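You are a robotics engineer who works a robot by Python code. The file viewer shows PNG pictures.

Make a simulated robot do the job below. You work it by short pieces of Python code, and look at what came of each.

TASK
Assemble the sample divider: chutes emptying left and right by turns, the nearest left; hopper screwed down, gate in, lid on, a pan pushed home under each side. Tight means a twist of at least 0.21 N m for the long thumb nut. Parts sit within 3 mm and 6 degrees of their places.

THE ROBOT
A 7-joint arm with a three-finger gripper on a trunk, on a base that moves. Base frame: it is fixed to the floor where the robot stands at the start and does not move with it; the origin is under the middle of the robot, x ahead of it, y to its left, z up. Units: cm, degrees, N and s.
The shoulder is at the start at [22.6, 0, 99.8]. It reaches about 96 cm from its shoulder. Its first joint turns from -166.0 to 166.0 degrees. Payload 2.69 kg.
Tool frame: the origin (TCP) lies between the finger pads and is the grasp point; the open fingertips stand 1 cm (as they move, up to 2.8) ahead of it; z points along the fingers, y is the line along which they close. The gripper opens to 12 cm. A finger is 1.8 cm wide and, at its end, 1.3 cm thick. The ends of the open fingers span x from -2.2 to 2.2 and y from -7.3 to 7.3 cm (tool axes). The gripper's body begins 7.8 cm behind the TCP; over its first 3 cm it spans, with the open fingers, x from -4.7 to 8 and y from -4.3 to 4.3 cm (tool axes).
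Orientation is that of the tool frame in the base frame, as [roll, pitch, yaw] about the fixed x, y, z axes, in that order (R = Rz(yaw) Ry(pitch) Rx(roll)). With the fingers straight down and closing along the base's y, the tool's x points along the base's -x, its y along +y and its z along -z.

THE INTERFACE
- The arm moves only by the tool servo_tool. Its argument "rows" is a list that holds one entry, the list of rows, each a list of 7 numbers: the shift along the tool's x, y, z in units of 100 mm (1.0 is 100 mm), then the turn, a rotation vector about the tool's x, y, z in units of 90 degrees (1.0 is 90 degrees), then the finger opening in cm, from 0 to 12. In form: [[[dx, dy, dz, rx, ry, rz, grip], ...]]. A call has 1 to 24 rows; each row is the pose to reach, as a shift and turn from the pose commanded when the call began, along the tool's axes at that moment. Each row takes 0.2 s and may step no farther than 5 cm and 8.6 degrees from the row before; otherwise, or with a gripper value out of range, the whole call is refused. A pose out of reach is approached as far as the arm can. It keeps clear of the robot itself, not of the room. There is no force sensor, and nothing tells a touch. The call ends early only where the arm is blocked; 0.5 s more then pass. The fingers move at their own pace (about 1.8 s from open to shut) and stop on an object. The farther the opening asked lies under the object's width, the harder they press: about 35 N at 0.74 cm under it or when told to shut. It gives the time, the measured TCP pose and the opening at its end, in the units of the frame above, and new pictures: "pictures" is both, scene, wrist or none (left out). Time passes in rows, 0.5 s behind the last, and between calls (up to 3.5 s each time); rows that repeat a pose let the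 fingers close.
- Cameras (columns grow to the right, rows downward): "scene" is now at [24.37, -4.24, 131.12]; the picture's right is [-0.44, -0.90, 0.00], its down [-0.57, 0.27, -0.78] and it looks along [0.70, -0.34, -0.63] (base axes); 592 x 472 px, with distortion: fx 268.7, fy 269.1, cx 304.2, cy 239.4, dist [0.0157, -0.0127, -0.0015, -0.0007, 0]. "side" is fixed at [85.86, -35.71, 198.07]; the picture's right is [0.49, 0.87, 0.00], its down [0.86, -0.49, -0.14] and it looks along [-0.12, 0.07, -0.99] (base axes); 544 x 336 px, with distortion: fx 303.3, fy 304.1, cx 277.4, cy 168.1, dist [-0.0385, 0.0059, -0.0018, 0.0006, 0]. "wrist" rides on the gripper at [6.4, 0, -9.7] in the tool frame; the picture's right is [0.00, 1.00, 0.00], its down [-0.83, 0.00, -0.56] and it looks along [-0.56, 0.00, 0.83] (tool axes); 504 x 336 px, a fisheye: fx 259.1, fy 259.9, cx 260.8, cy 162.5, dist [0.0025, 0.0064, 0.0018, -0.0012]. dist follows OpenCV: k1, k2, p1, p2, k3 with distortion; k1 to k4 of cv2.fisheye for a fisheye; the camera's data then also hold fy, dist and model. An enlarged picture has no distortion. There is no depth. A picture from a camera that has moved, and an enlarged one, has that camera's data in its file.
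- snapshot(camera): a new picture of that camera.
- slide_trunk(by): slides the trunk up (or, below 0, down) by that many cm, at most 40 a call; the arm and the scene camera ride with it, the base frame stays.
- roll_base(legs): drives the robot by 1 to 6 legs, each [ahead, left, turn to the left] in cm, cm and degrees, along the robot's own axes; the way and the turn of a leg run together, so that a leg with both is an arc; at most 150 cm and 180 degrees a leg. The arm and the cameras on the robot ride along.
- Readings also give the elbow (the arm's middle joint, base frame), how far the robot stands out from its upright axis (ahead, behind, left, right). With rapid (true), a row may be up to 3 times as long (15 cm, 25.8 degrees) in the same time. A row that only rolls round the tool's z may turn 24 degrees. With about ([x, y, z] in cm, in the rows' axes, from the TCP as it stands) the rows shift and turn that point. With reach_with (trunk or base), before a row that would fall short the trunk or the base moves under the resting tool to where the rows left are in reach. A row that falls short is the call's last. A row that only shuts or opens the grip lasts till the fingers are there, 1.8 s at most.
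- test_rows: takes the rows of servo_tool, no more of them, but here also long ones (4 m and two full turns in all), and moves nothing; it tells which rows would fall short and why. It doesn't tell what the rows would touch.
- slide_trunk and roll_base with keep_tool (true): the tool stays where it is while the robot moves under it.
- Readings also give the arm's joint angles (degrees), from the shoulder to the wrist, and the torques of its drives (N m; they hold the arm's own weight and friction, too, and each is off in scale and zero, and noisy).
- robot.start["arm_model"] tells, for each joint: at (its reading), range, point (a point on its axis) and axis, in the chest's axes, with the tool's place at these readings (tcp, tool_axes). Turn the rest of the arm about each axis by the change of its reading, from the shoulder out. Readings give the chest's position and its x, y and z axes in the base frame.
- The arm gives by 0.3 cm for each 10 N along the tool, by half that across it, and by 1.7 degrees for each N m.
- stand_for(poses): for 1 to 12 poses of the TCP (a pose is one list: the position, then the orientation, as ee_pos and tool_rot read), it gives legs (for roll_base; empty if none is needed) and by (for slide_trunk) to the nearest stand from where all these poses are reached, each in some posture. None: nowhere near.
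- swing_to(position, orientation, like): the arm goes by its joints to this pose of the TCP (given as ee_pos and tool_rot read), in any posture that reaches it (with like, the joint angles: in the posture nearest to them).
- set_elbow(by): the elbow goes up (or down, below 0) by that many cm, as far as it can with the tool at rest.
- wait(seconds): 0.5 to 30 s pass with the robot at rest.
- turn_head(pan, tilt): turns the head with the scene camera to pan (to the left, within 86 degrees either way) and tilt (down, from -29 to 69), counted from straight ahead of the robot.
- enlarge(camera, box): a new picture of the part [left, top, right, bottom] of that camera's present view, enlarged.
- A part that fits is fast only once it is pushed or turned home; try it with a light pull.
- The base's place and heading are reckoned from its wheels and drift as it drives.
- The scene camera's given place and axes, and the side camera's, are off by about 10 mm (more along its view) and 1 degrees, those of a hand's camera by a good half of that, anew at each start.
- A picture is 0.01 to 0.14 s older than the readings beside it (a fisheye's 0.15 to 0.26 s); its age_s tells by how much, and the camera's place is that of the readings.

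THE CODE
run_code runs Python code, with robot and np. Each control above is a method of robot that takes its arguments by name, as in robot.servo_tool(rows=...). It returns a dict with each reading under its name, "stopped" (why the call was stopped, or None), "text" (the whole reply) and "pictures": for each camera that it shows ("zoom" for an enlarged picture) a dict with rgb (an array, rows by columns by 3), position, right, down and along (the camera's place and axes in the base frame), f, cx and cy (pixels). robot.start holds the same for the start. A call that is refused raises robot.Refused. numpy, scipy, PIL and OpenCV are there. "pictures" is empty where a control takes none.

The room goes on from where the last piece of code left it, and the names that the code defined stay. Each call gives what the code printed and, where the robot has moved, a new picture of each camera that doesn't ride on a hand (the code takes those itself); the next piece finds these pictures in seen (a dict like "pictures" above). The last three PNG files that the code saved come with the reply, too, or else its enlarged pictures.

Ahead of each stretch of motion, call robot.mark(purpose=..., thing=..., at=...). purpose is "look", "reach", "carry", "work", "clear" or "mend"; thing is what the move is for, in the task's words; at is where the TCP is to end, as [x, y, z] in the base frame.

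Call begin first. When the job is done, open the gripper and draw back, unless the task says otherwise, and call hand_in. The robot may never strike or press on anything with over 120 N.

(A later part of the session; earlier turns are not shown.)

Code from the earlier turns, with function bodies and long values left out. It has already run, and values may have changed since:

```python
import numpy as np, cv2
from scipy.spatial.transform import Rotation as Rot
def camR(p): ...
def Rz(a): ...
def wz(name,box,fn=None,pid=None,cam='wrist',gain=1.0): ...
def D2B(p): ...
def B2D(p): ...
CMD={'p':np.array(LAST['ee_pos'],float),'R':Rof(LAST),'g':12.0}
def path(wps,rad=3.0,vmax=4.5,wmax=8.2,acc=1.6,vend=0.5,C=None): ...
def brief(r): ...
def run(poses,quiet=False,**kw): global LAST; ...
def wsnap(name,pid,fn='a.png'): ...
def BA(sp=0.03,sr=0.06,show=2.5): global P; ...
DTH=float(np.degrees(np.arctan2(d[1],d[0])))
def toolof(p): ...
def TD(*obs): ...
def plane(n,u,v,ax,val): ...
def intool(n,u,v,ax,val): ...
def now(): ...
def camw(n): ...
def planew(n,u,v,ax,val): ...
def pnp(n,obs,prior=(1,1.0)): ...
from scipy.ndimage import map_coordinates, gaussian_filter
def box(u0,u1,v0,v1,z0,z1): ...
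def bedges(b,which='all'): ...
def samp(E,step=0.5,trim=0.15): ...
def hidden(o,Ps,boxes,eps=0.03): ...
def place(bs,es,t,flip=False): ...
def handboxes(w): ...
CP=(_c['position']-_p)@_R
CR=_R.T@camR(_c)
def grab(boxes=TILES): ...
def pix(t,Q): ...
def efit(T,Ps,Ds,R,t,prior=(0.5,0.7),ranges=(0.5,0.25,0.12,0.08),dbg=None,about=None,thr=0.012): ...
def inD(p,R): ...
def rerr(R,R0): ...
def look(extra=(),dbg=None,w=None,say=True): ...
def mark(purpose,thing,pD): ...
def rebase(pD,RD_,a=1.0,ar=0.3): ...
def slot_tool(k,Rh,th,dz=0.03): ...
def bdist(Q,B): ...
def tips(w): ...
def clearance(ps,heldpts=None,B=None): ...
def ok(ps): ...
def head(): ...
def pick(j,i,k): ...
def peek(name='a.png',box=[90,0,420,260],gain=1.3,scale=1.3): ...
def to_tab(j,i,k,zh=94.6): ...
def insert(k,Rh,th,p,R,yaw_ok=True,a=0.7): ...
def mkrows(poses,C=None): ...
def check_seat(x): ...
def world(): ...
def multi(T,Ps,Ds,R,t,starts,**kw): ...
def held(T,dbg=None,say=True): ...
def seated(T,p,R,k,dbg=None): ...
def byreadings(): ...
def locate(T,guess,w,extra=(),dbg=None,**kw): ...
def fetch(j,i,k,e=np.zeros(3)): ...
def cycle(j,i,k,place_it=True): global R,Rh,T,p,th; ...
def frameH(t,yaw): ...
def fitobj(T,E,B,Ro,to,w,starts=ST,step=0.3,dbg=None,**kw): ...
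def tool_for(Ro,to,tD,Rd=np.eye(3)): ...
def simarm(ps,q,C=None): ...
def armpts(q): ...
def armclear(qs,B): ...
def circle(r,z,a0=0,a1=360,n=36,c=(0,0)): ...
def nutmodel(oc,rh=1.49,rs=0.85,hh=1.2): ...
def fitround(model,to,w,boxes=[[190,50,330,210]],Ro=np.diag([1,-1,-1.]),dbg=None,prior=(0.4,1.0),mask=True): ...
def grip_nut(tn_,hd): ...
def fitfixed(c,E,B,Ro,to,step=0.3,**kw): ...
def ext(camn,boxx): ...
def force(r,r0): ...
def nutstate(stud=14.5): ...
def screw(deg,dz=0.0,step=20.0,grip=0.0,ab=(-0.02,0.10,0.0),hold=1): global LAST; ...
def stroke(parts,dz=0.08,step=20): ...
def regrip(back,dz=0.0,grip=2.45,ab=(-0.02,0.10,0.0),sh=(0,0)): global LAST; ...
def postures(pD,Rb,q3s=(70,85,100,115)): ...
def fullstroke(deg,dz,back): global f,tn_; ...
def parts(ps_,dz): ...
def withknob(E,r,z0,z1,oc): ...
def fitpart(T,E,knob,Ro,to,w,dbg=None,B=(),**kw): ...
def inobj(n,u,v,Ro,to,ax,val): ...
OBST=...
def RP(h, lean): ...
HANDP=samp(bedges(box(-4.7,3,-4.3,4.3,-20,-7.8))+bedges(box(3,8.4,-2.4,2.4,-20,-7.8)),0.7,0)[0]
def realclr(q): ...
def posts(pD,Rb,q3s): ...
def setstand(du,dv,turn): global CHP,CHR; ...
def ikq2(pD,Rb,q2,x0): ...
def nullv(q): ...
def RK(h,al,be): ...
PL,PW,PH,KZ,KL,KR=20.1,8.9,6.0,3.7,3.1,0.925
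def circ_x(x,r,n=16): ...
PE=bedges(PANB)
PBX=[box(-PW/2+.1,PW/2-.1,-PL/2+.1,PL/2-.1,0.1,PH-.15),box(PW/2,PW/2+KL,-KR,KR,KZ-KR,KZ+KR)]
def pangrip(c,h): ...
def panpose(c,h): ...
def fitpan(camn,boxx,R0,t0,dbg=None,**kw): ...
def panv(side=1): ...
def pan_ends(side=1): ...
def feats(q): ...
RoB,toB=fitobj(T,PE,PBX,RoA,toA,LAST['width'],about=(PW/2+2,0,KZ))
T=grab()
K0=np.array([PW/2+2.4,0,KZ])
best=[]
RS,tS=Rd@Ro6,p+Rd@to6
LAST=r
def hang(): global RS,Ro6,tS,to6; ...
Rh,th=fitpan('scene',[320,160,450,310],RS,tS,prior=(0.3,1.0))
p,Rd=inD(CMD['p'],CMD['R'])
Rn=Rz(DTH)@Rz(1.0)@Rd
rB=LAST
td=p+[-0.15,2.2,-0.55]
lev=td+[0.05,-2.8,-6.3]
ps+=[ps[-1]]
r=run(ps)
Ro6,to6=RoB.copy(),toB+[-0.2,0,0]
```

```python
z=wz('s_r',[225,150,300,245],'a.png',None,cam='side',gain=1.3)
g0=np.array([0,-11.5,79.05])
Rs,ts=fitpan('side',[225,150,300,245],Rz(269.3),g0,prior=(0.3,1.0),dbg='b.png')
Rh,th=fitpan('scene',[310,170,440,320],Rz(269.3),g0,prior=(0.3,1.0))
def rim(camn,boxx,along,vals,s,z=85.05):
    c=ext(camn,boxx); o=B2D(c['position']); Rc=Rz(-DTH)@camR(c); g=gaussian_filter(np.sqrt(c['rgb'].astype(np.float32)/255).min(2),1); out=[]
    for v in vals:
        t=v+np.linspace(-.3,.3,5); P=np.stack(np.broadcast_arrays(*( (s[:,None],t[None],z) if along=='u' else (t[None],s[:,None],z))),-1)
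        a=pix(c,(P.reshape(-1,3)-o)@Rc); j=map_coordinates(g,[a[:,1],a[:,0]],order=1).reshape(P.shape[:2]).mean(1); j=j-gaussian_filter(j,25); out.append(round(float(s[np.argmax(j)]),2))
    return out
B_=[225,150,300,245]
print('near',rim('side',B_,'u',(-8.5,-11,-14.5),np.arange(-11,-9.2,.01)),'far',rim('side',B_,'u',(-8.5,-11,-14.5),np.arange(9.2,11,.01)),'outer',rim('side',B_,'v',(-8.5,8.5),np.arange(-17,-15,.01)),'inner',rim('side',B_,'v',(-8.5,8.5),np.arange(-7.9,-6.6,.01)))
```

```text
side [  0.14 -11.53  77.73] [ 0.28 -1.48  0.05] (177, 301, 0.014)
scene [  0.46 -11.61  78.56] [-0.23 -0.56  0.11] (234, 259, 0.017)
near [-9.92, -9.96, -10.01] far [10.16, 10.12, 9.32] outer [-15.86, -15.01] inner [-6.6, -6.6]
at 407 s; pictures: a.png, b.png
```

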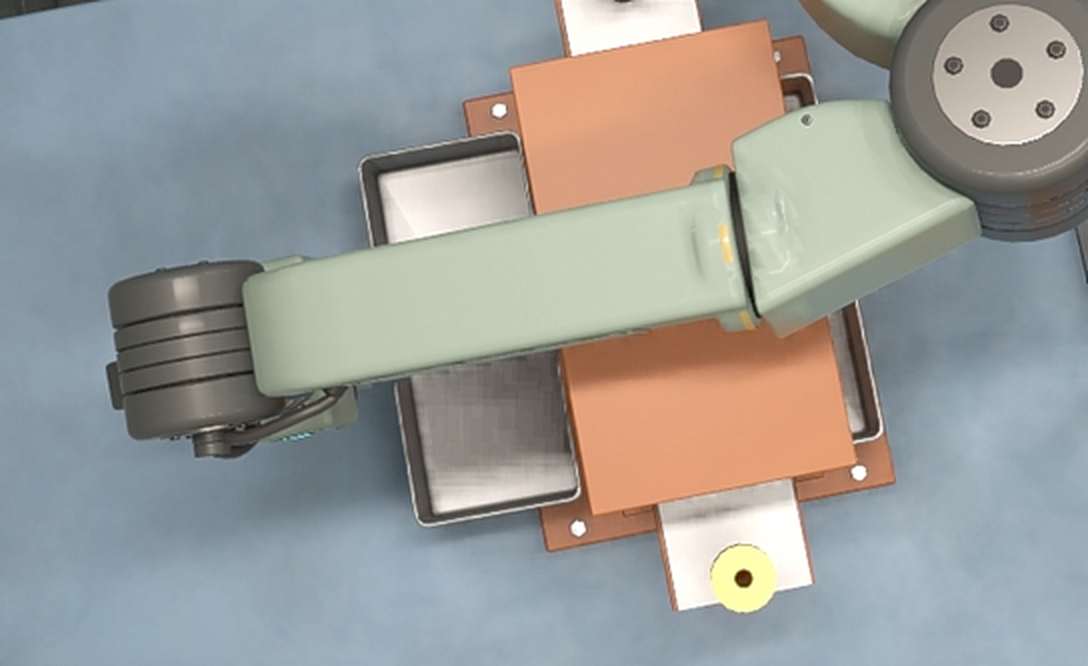

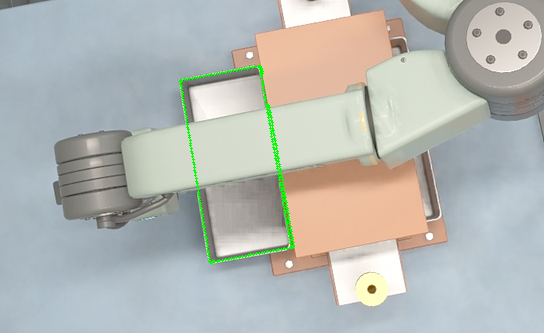

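```python
p,Rd=inD(CMD['p'],CMD['R']); Rn=Rz(DTH)@Rz(0.85)@Rd
end=p+[0.06,7.02,0.0]
mark('work','pan',end)
r=robot.set_elbow(by=8); LAST=r; brief(r); print(realclr(r['joint angles'])); rP=r
assert r['joint angles'][1]>115
ps=path([(D2B(p+[0.06,1.0,0.02]),Rn,0.0,1.0),(D2B(p+[0.06,6.2,0.02]),Rn,0.0,1.2),(D2B(end),Rn,0.0,0.35)],rad=0.4,vend=0.2,acc=0.5); ps+=[ps[-1]]
print(len(ps),clearance(ps,HANDP,OBST)); r=run(ps); print(realclr(r['joint angles']),force(r,rP))
w=wsnap('p2i',None,'a.png')
z=wz('s_r',[235,150,310,245],'b.png',None,cam='side',gain=1.3)
z=wz('h_k',[280,170,410,320],'c.png',8,cam='scene',gain=1.5)
pan_ends(-1); byreadings()
```

```text
t 407.8 D [ -0.02 -18.65  83.84] err [-0.02  0.02 -0.11] rot err [ 0.2   0.2  -0.29] w 1.81 stopped None
   q [-29.4, 120.6, 100.9, 124.0, 68.8, 71.3, 3.0] tq [-0.45, 13.57, -8.41, -3.3, 0.1, 0.26, 0.09] elb [ -6.  12. 121.] trunk [-61.2, 0.1]
{'up': np.float64(7.7), 'el': np.float64(12.6), 'fo': np.float64(6.9), 'E': array([ -5.,  12., 121.]), 'W': array([  0., -21., 107.])}
11 [8.6, 7.8, 6.8, 5.7, 4.6, 3.6, 2.9, 2.6, 2.3, 2.0, 2.0]
t 410.0 D [  0.07 -12.04  84.01] err [ 0.01 -0.39  0.06] rot err [-0.    0.1  -0.55] w 1.81 stopped None
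   q [-43.4, 107.8, 91.6, 129.4, 77.4, 83.6, 4.9] tq [-4.2, 14.26, -6.12, -2.47, 0.73, 2.17, 0.11] elb [ -7.  20. 114.] trunk [-61.2, 0.1]
{'up': np.float64(7.9), 'el': np.float64(12.5), 'fo': np.float64(1.8), 'E': array([ -7.,  20., 115.]), 'W': array([  0., -14., 108.])} (array([  1.53, -10.63,   2.17]), 0.02)
rim ends [10.   10.03] plate ends [12.95 13.04] -> u offset -0.03 outer rim v near/far [9.22 9.22]
by readings - aim [-0.09 -0.22  0.19]
at 410 s; pictures: scene, side, a.png, b.png, c.png
```

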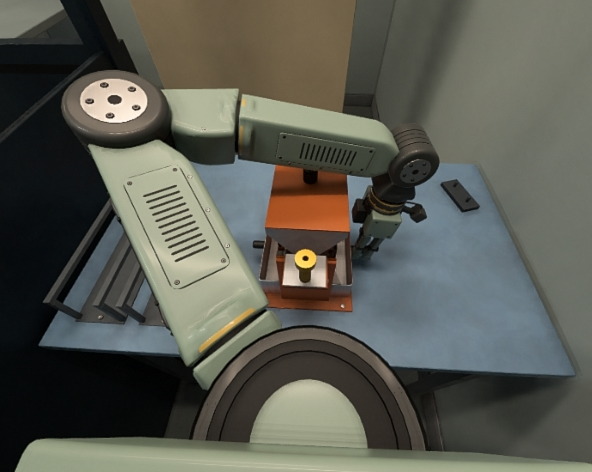

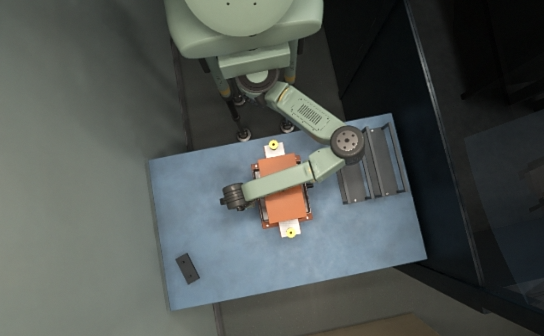

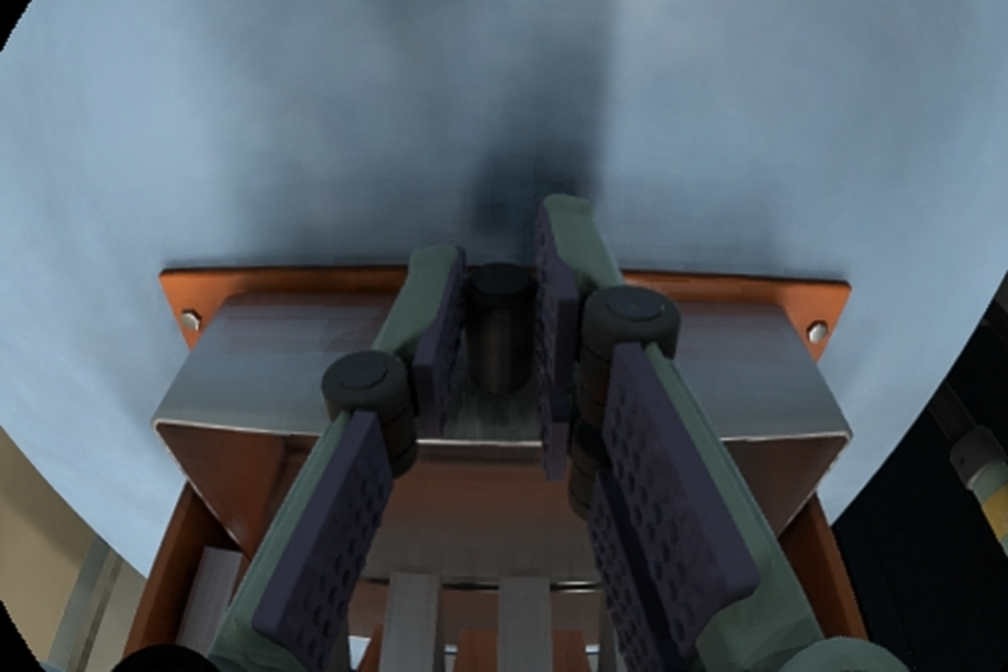

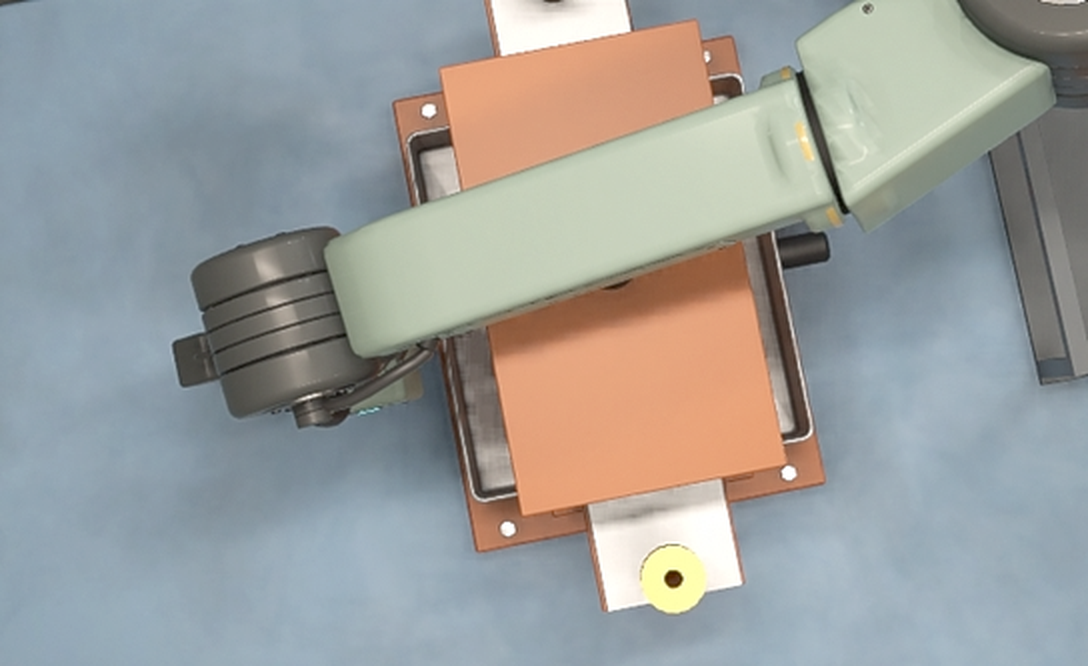

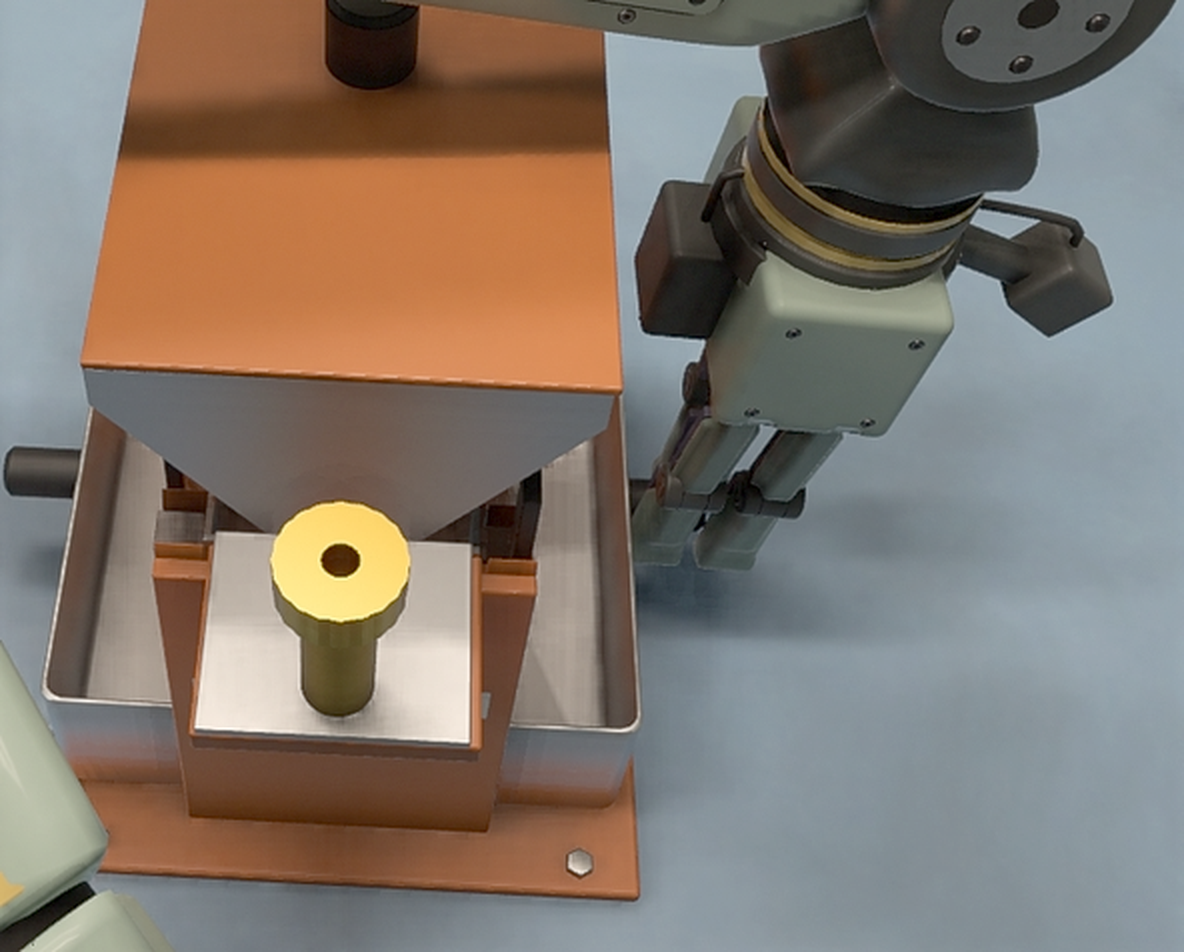

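```python
p,Rd=inD(CMD['p'],CMD['R']); rel=p+[0,-0.32,0]; R0=CMD['R']
mark('clear','pan',[-4,-24,104])
r=run([(D2B(p+[0,-0.2,0]),R0,0.0),(D2B(rel),R0,0.0),(D2B(rel),R0,2.8)]); print(realclr(r['joint angles']),force(r,rP))
pan_ends(-1); w=wsnap('p2o',None,'a.png')
```

```text
t 411.0 D [  0.11 -11.97  83.86] err [ 0.05  0.   -0.09] rot err [ 0.29  0.21 -0.03] w 2.82 stopped None
   q [-43.0, 107.9, 91.9, 129.3, 77.4, 83.8, 4.3] tq [0.35, 13.75, -8.22, -2.49, -0.08, 0.16, 0.07] elb [ -7.  20. 114.] trunk [-61.2, 0.1]
{'up': np.float64(7.8), 'el': np.float64(12.4), 'fo': np.float64(1.8), 'E': array([ -7.,  20., 115.]), 'W': array([  0., -15., 107.])} (array([1.79, 1.39, 0.86]), -0.02)
rim ends [10.   10.03] plate ends [12.95 13.04] -> u offset -0.03 outer rim v near/far [9.22 9.22]
at 411 s; pictures: scene, side, a.png
```

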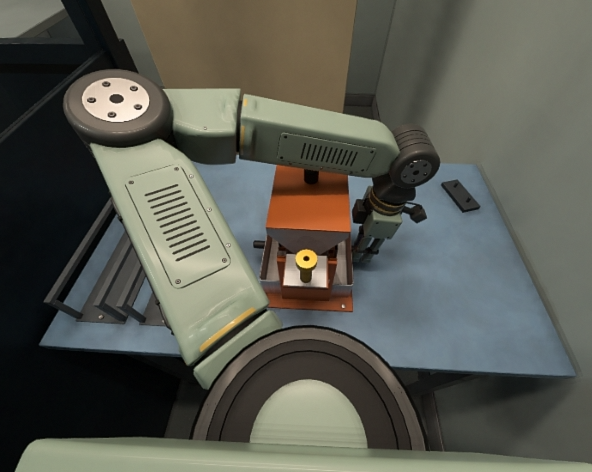

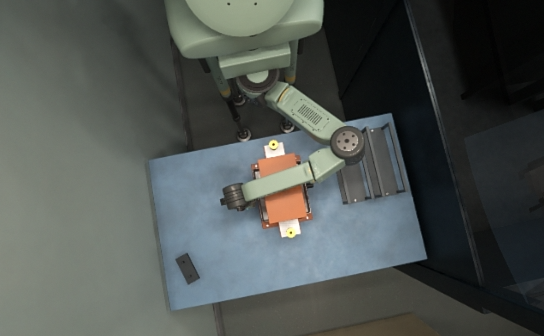

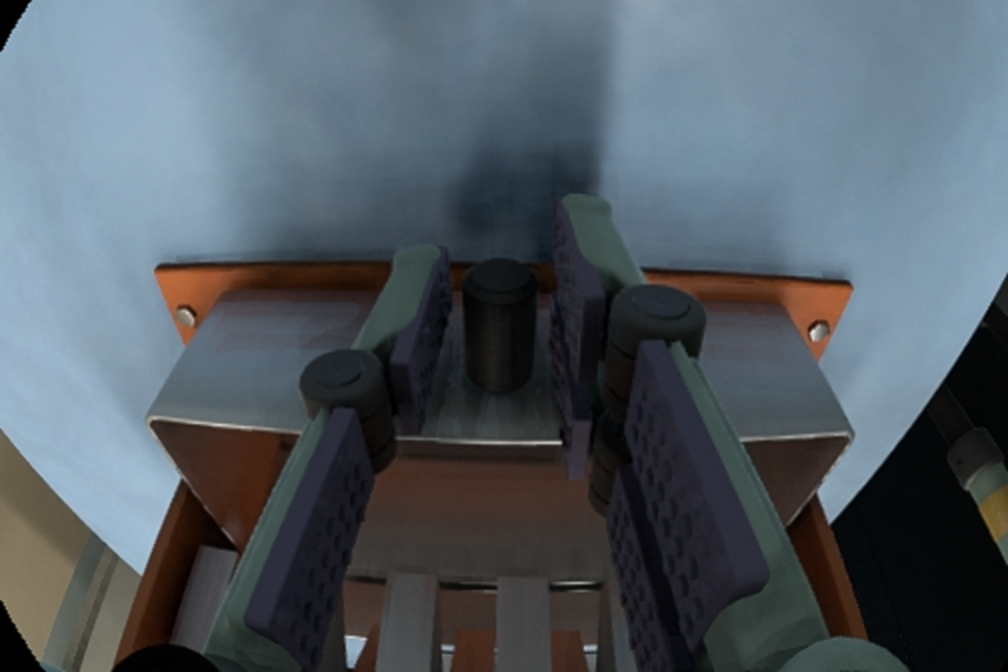

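```python
p,Rd=inD(CMD['p'],CMD['R']); fin=[-2,-22,105]
mark('clear','pan',fin)
ps=path([(D2B(p-4*Rd[:,2]+[0,-0.4,0]),R0,3.2),(D2B(fin),R0,8.0)],rad=2,vmax=4.2,vend=0.8)
print(len(ps),clearance(ps,None,OBST),clearance(ps,HANDP,OBST)); ok(ps)
r=run(ps); print(realclr(r['joint angles']))
pan_ends(-1); pan_ends(1)
z=wz('s_f',[235,138,335,245],'a.png',None,cam='side',gain=1.3)
z=wz('h_f',[235,125,385,320],'b.png',8,cam='scene',gain=1.5)
z=wz('w_f',[130,130,400,336],'c.png',None,gain=1.5)
```

```text
8 [4.7, 5.1, 6.1, 7.8, 8.9, 9.0, 9.0, 9.0] [2.4, 2.6, 3.5, 5.2, 7.2, 9.0, 9.0, 9.0]
t 412.9 D [ -1.91 -22.23 104.89] err [ 0.09 -0.23 -0.11] rot err [0.09 0.2  0.06] w 8.02 stopped None
   q [-27.3, 118.2, 69.6, 109.9, 56.1, 103.5, -1.2] tq [-0.54, 12.23, -8.47, -4.12, 0.04, 0.05, 0.05] elb [ -5.  11. 122.] trunk [-61.2, 0.1]
{'up': np.float64(7.0), 'el': np.float64(12.2), 'fo': np.float64(16.3), 'E': array([ -5.,  11., 122.]), 'W': array([ -2., -25., 128.])}
rim ends [10.26 10.03] plate ends [12.95 13.04] -> u offset -0.16 outer rim v near/far [9.56 9.22]
rim ends [10.12 10.11] plate ends [13.4  13.02] -> u offset 0.18 outer rim v near/far [9.46 9.23]
at 413 s; pictures: scene, side, a.png, b.png, c.png
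```

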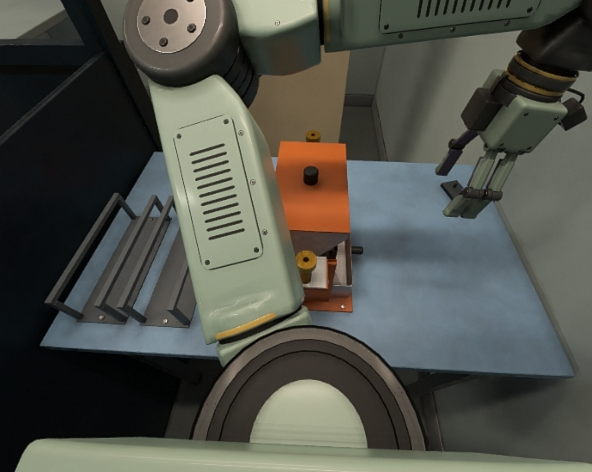

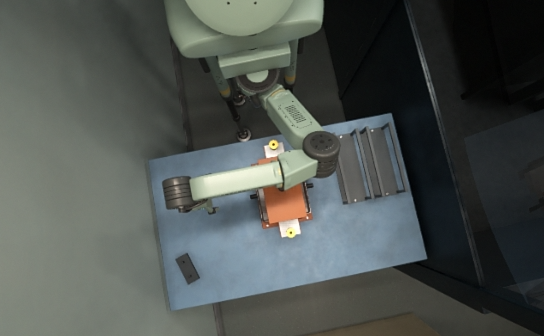

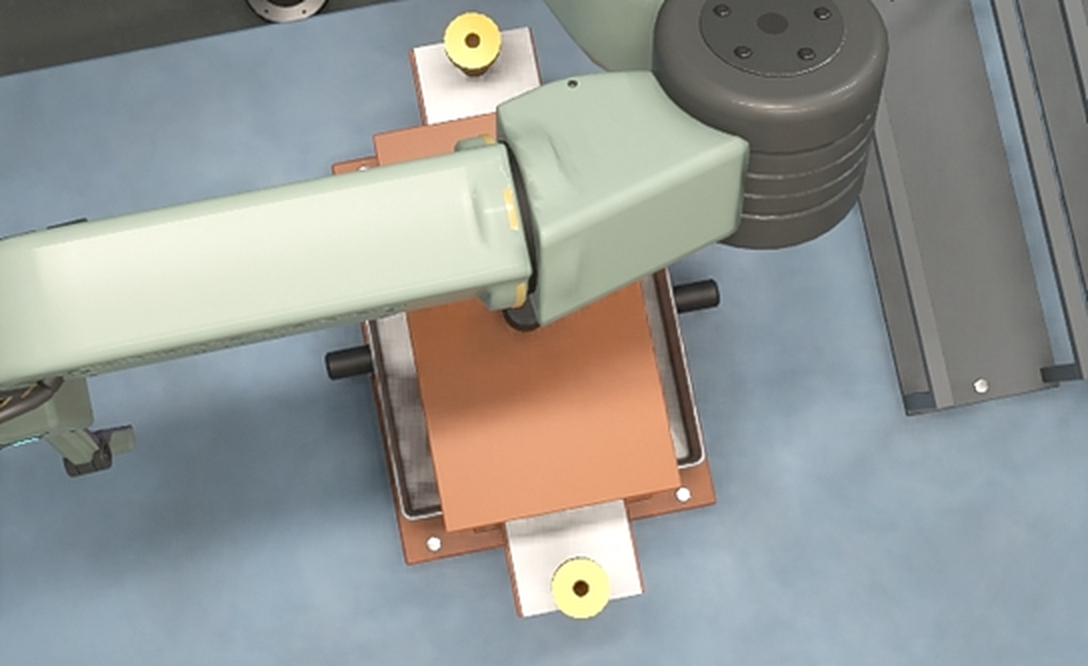

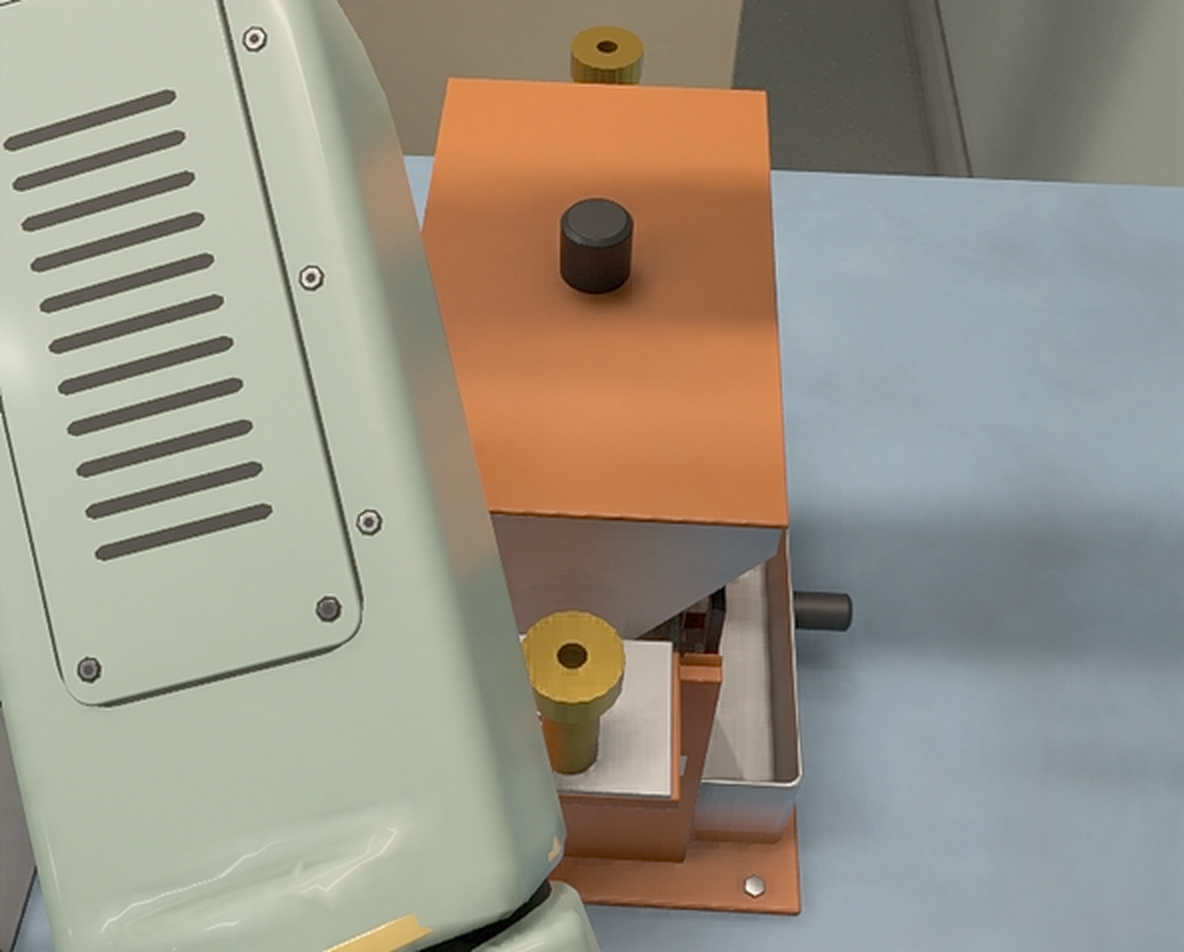

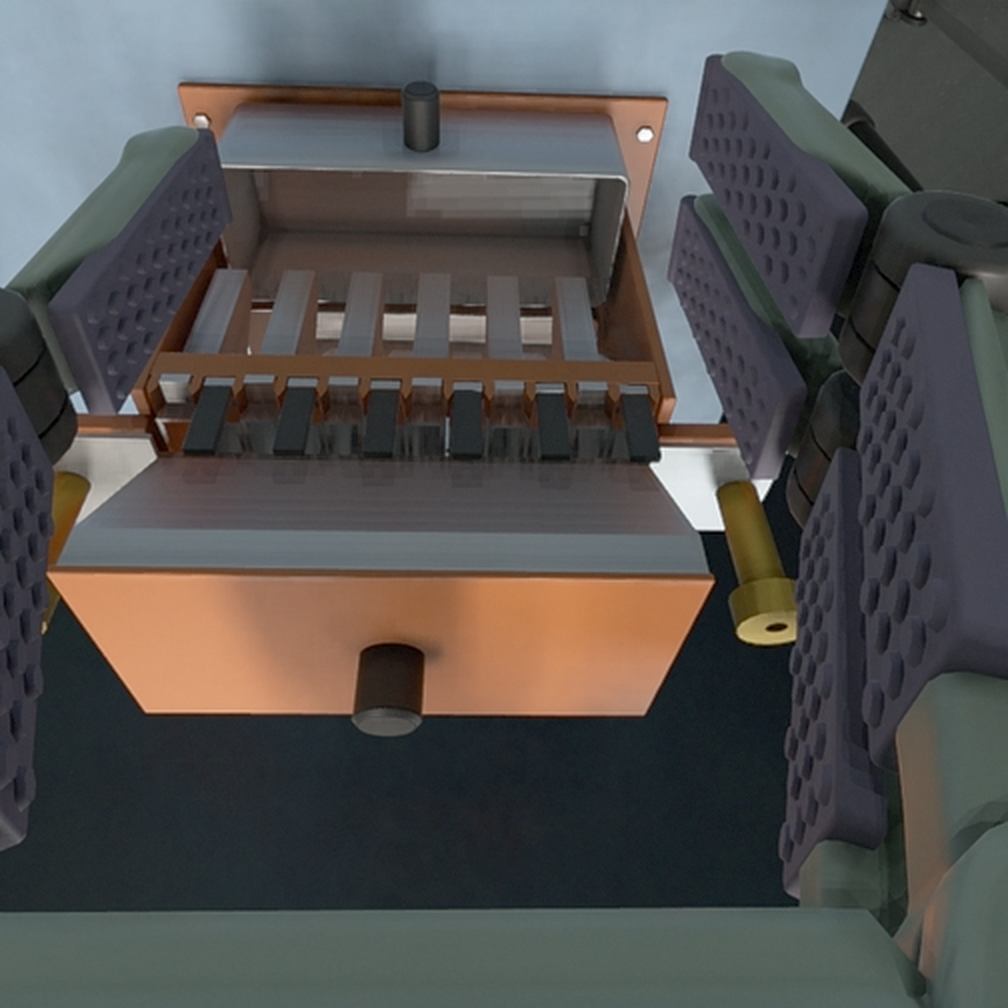

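Request:
hand_in()

```text
Handed in.
```

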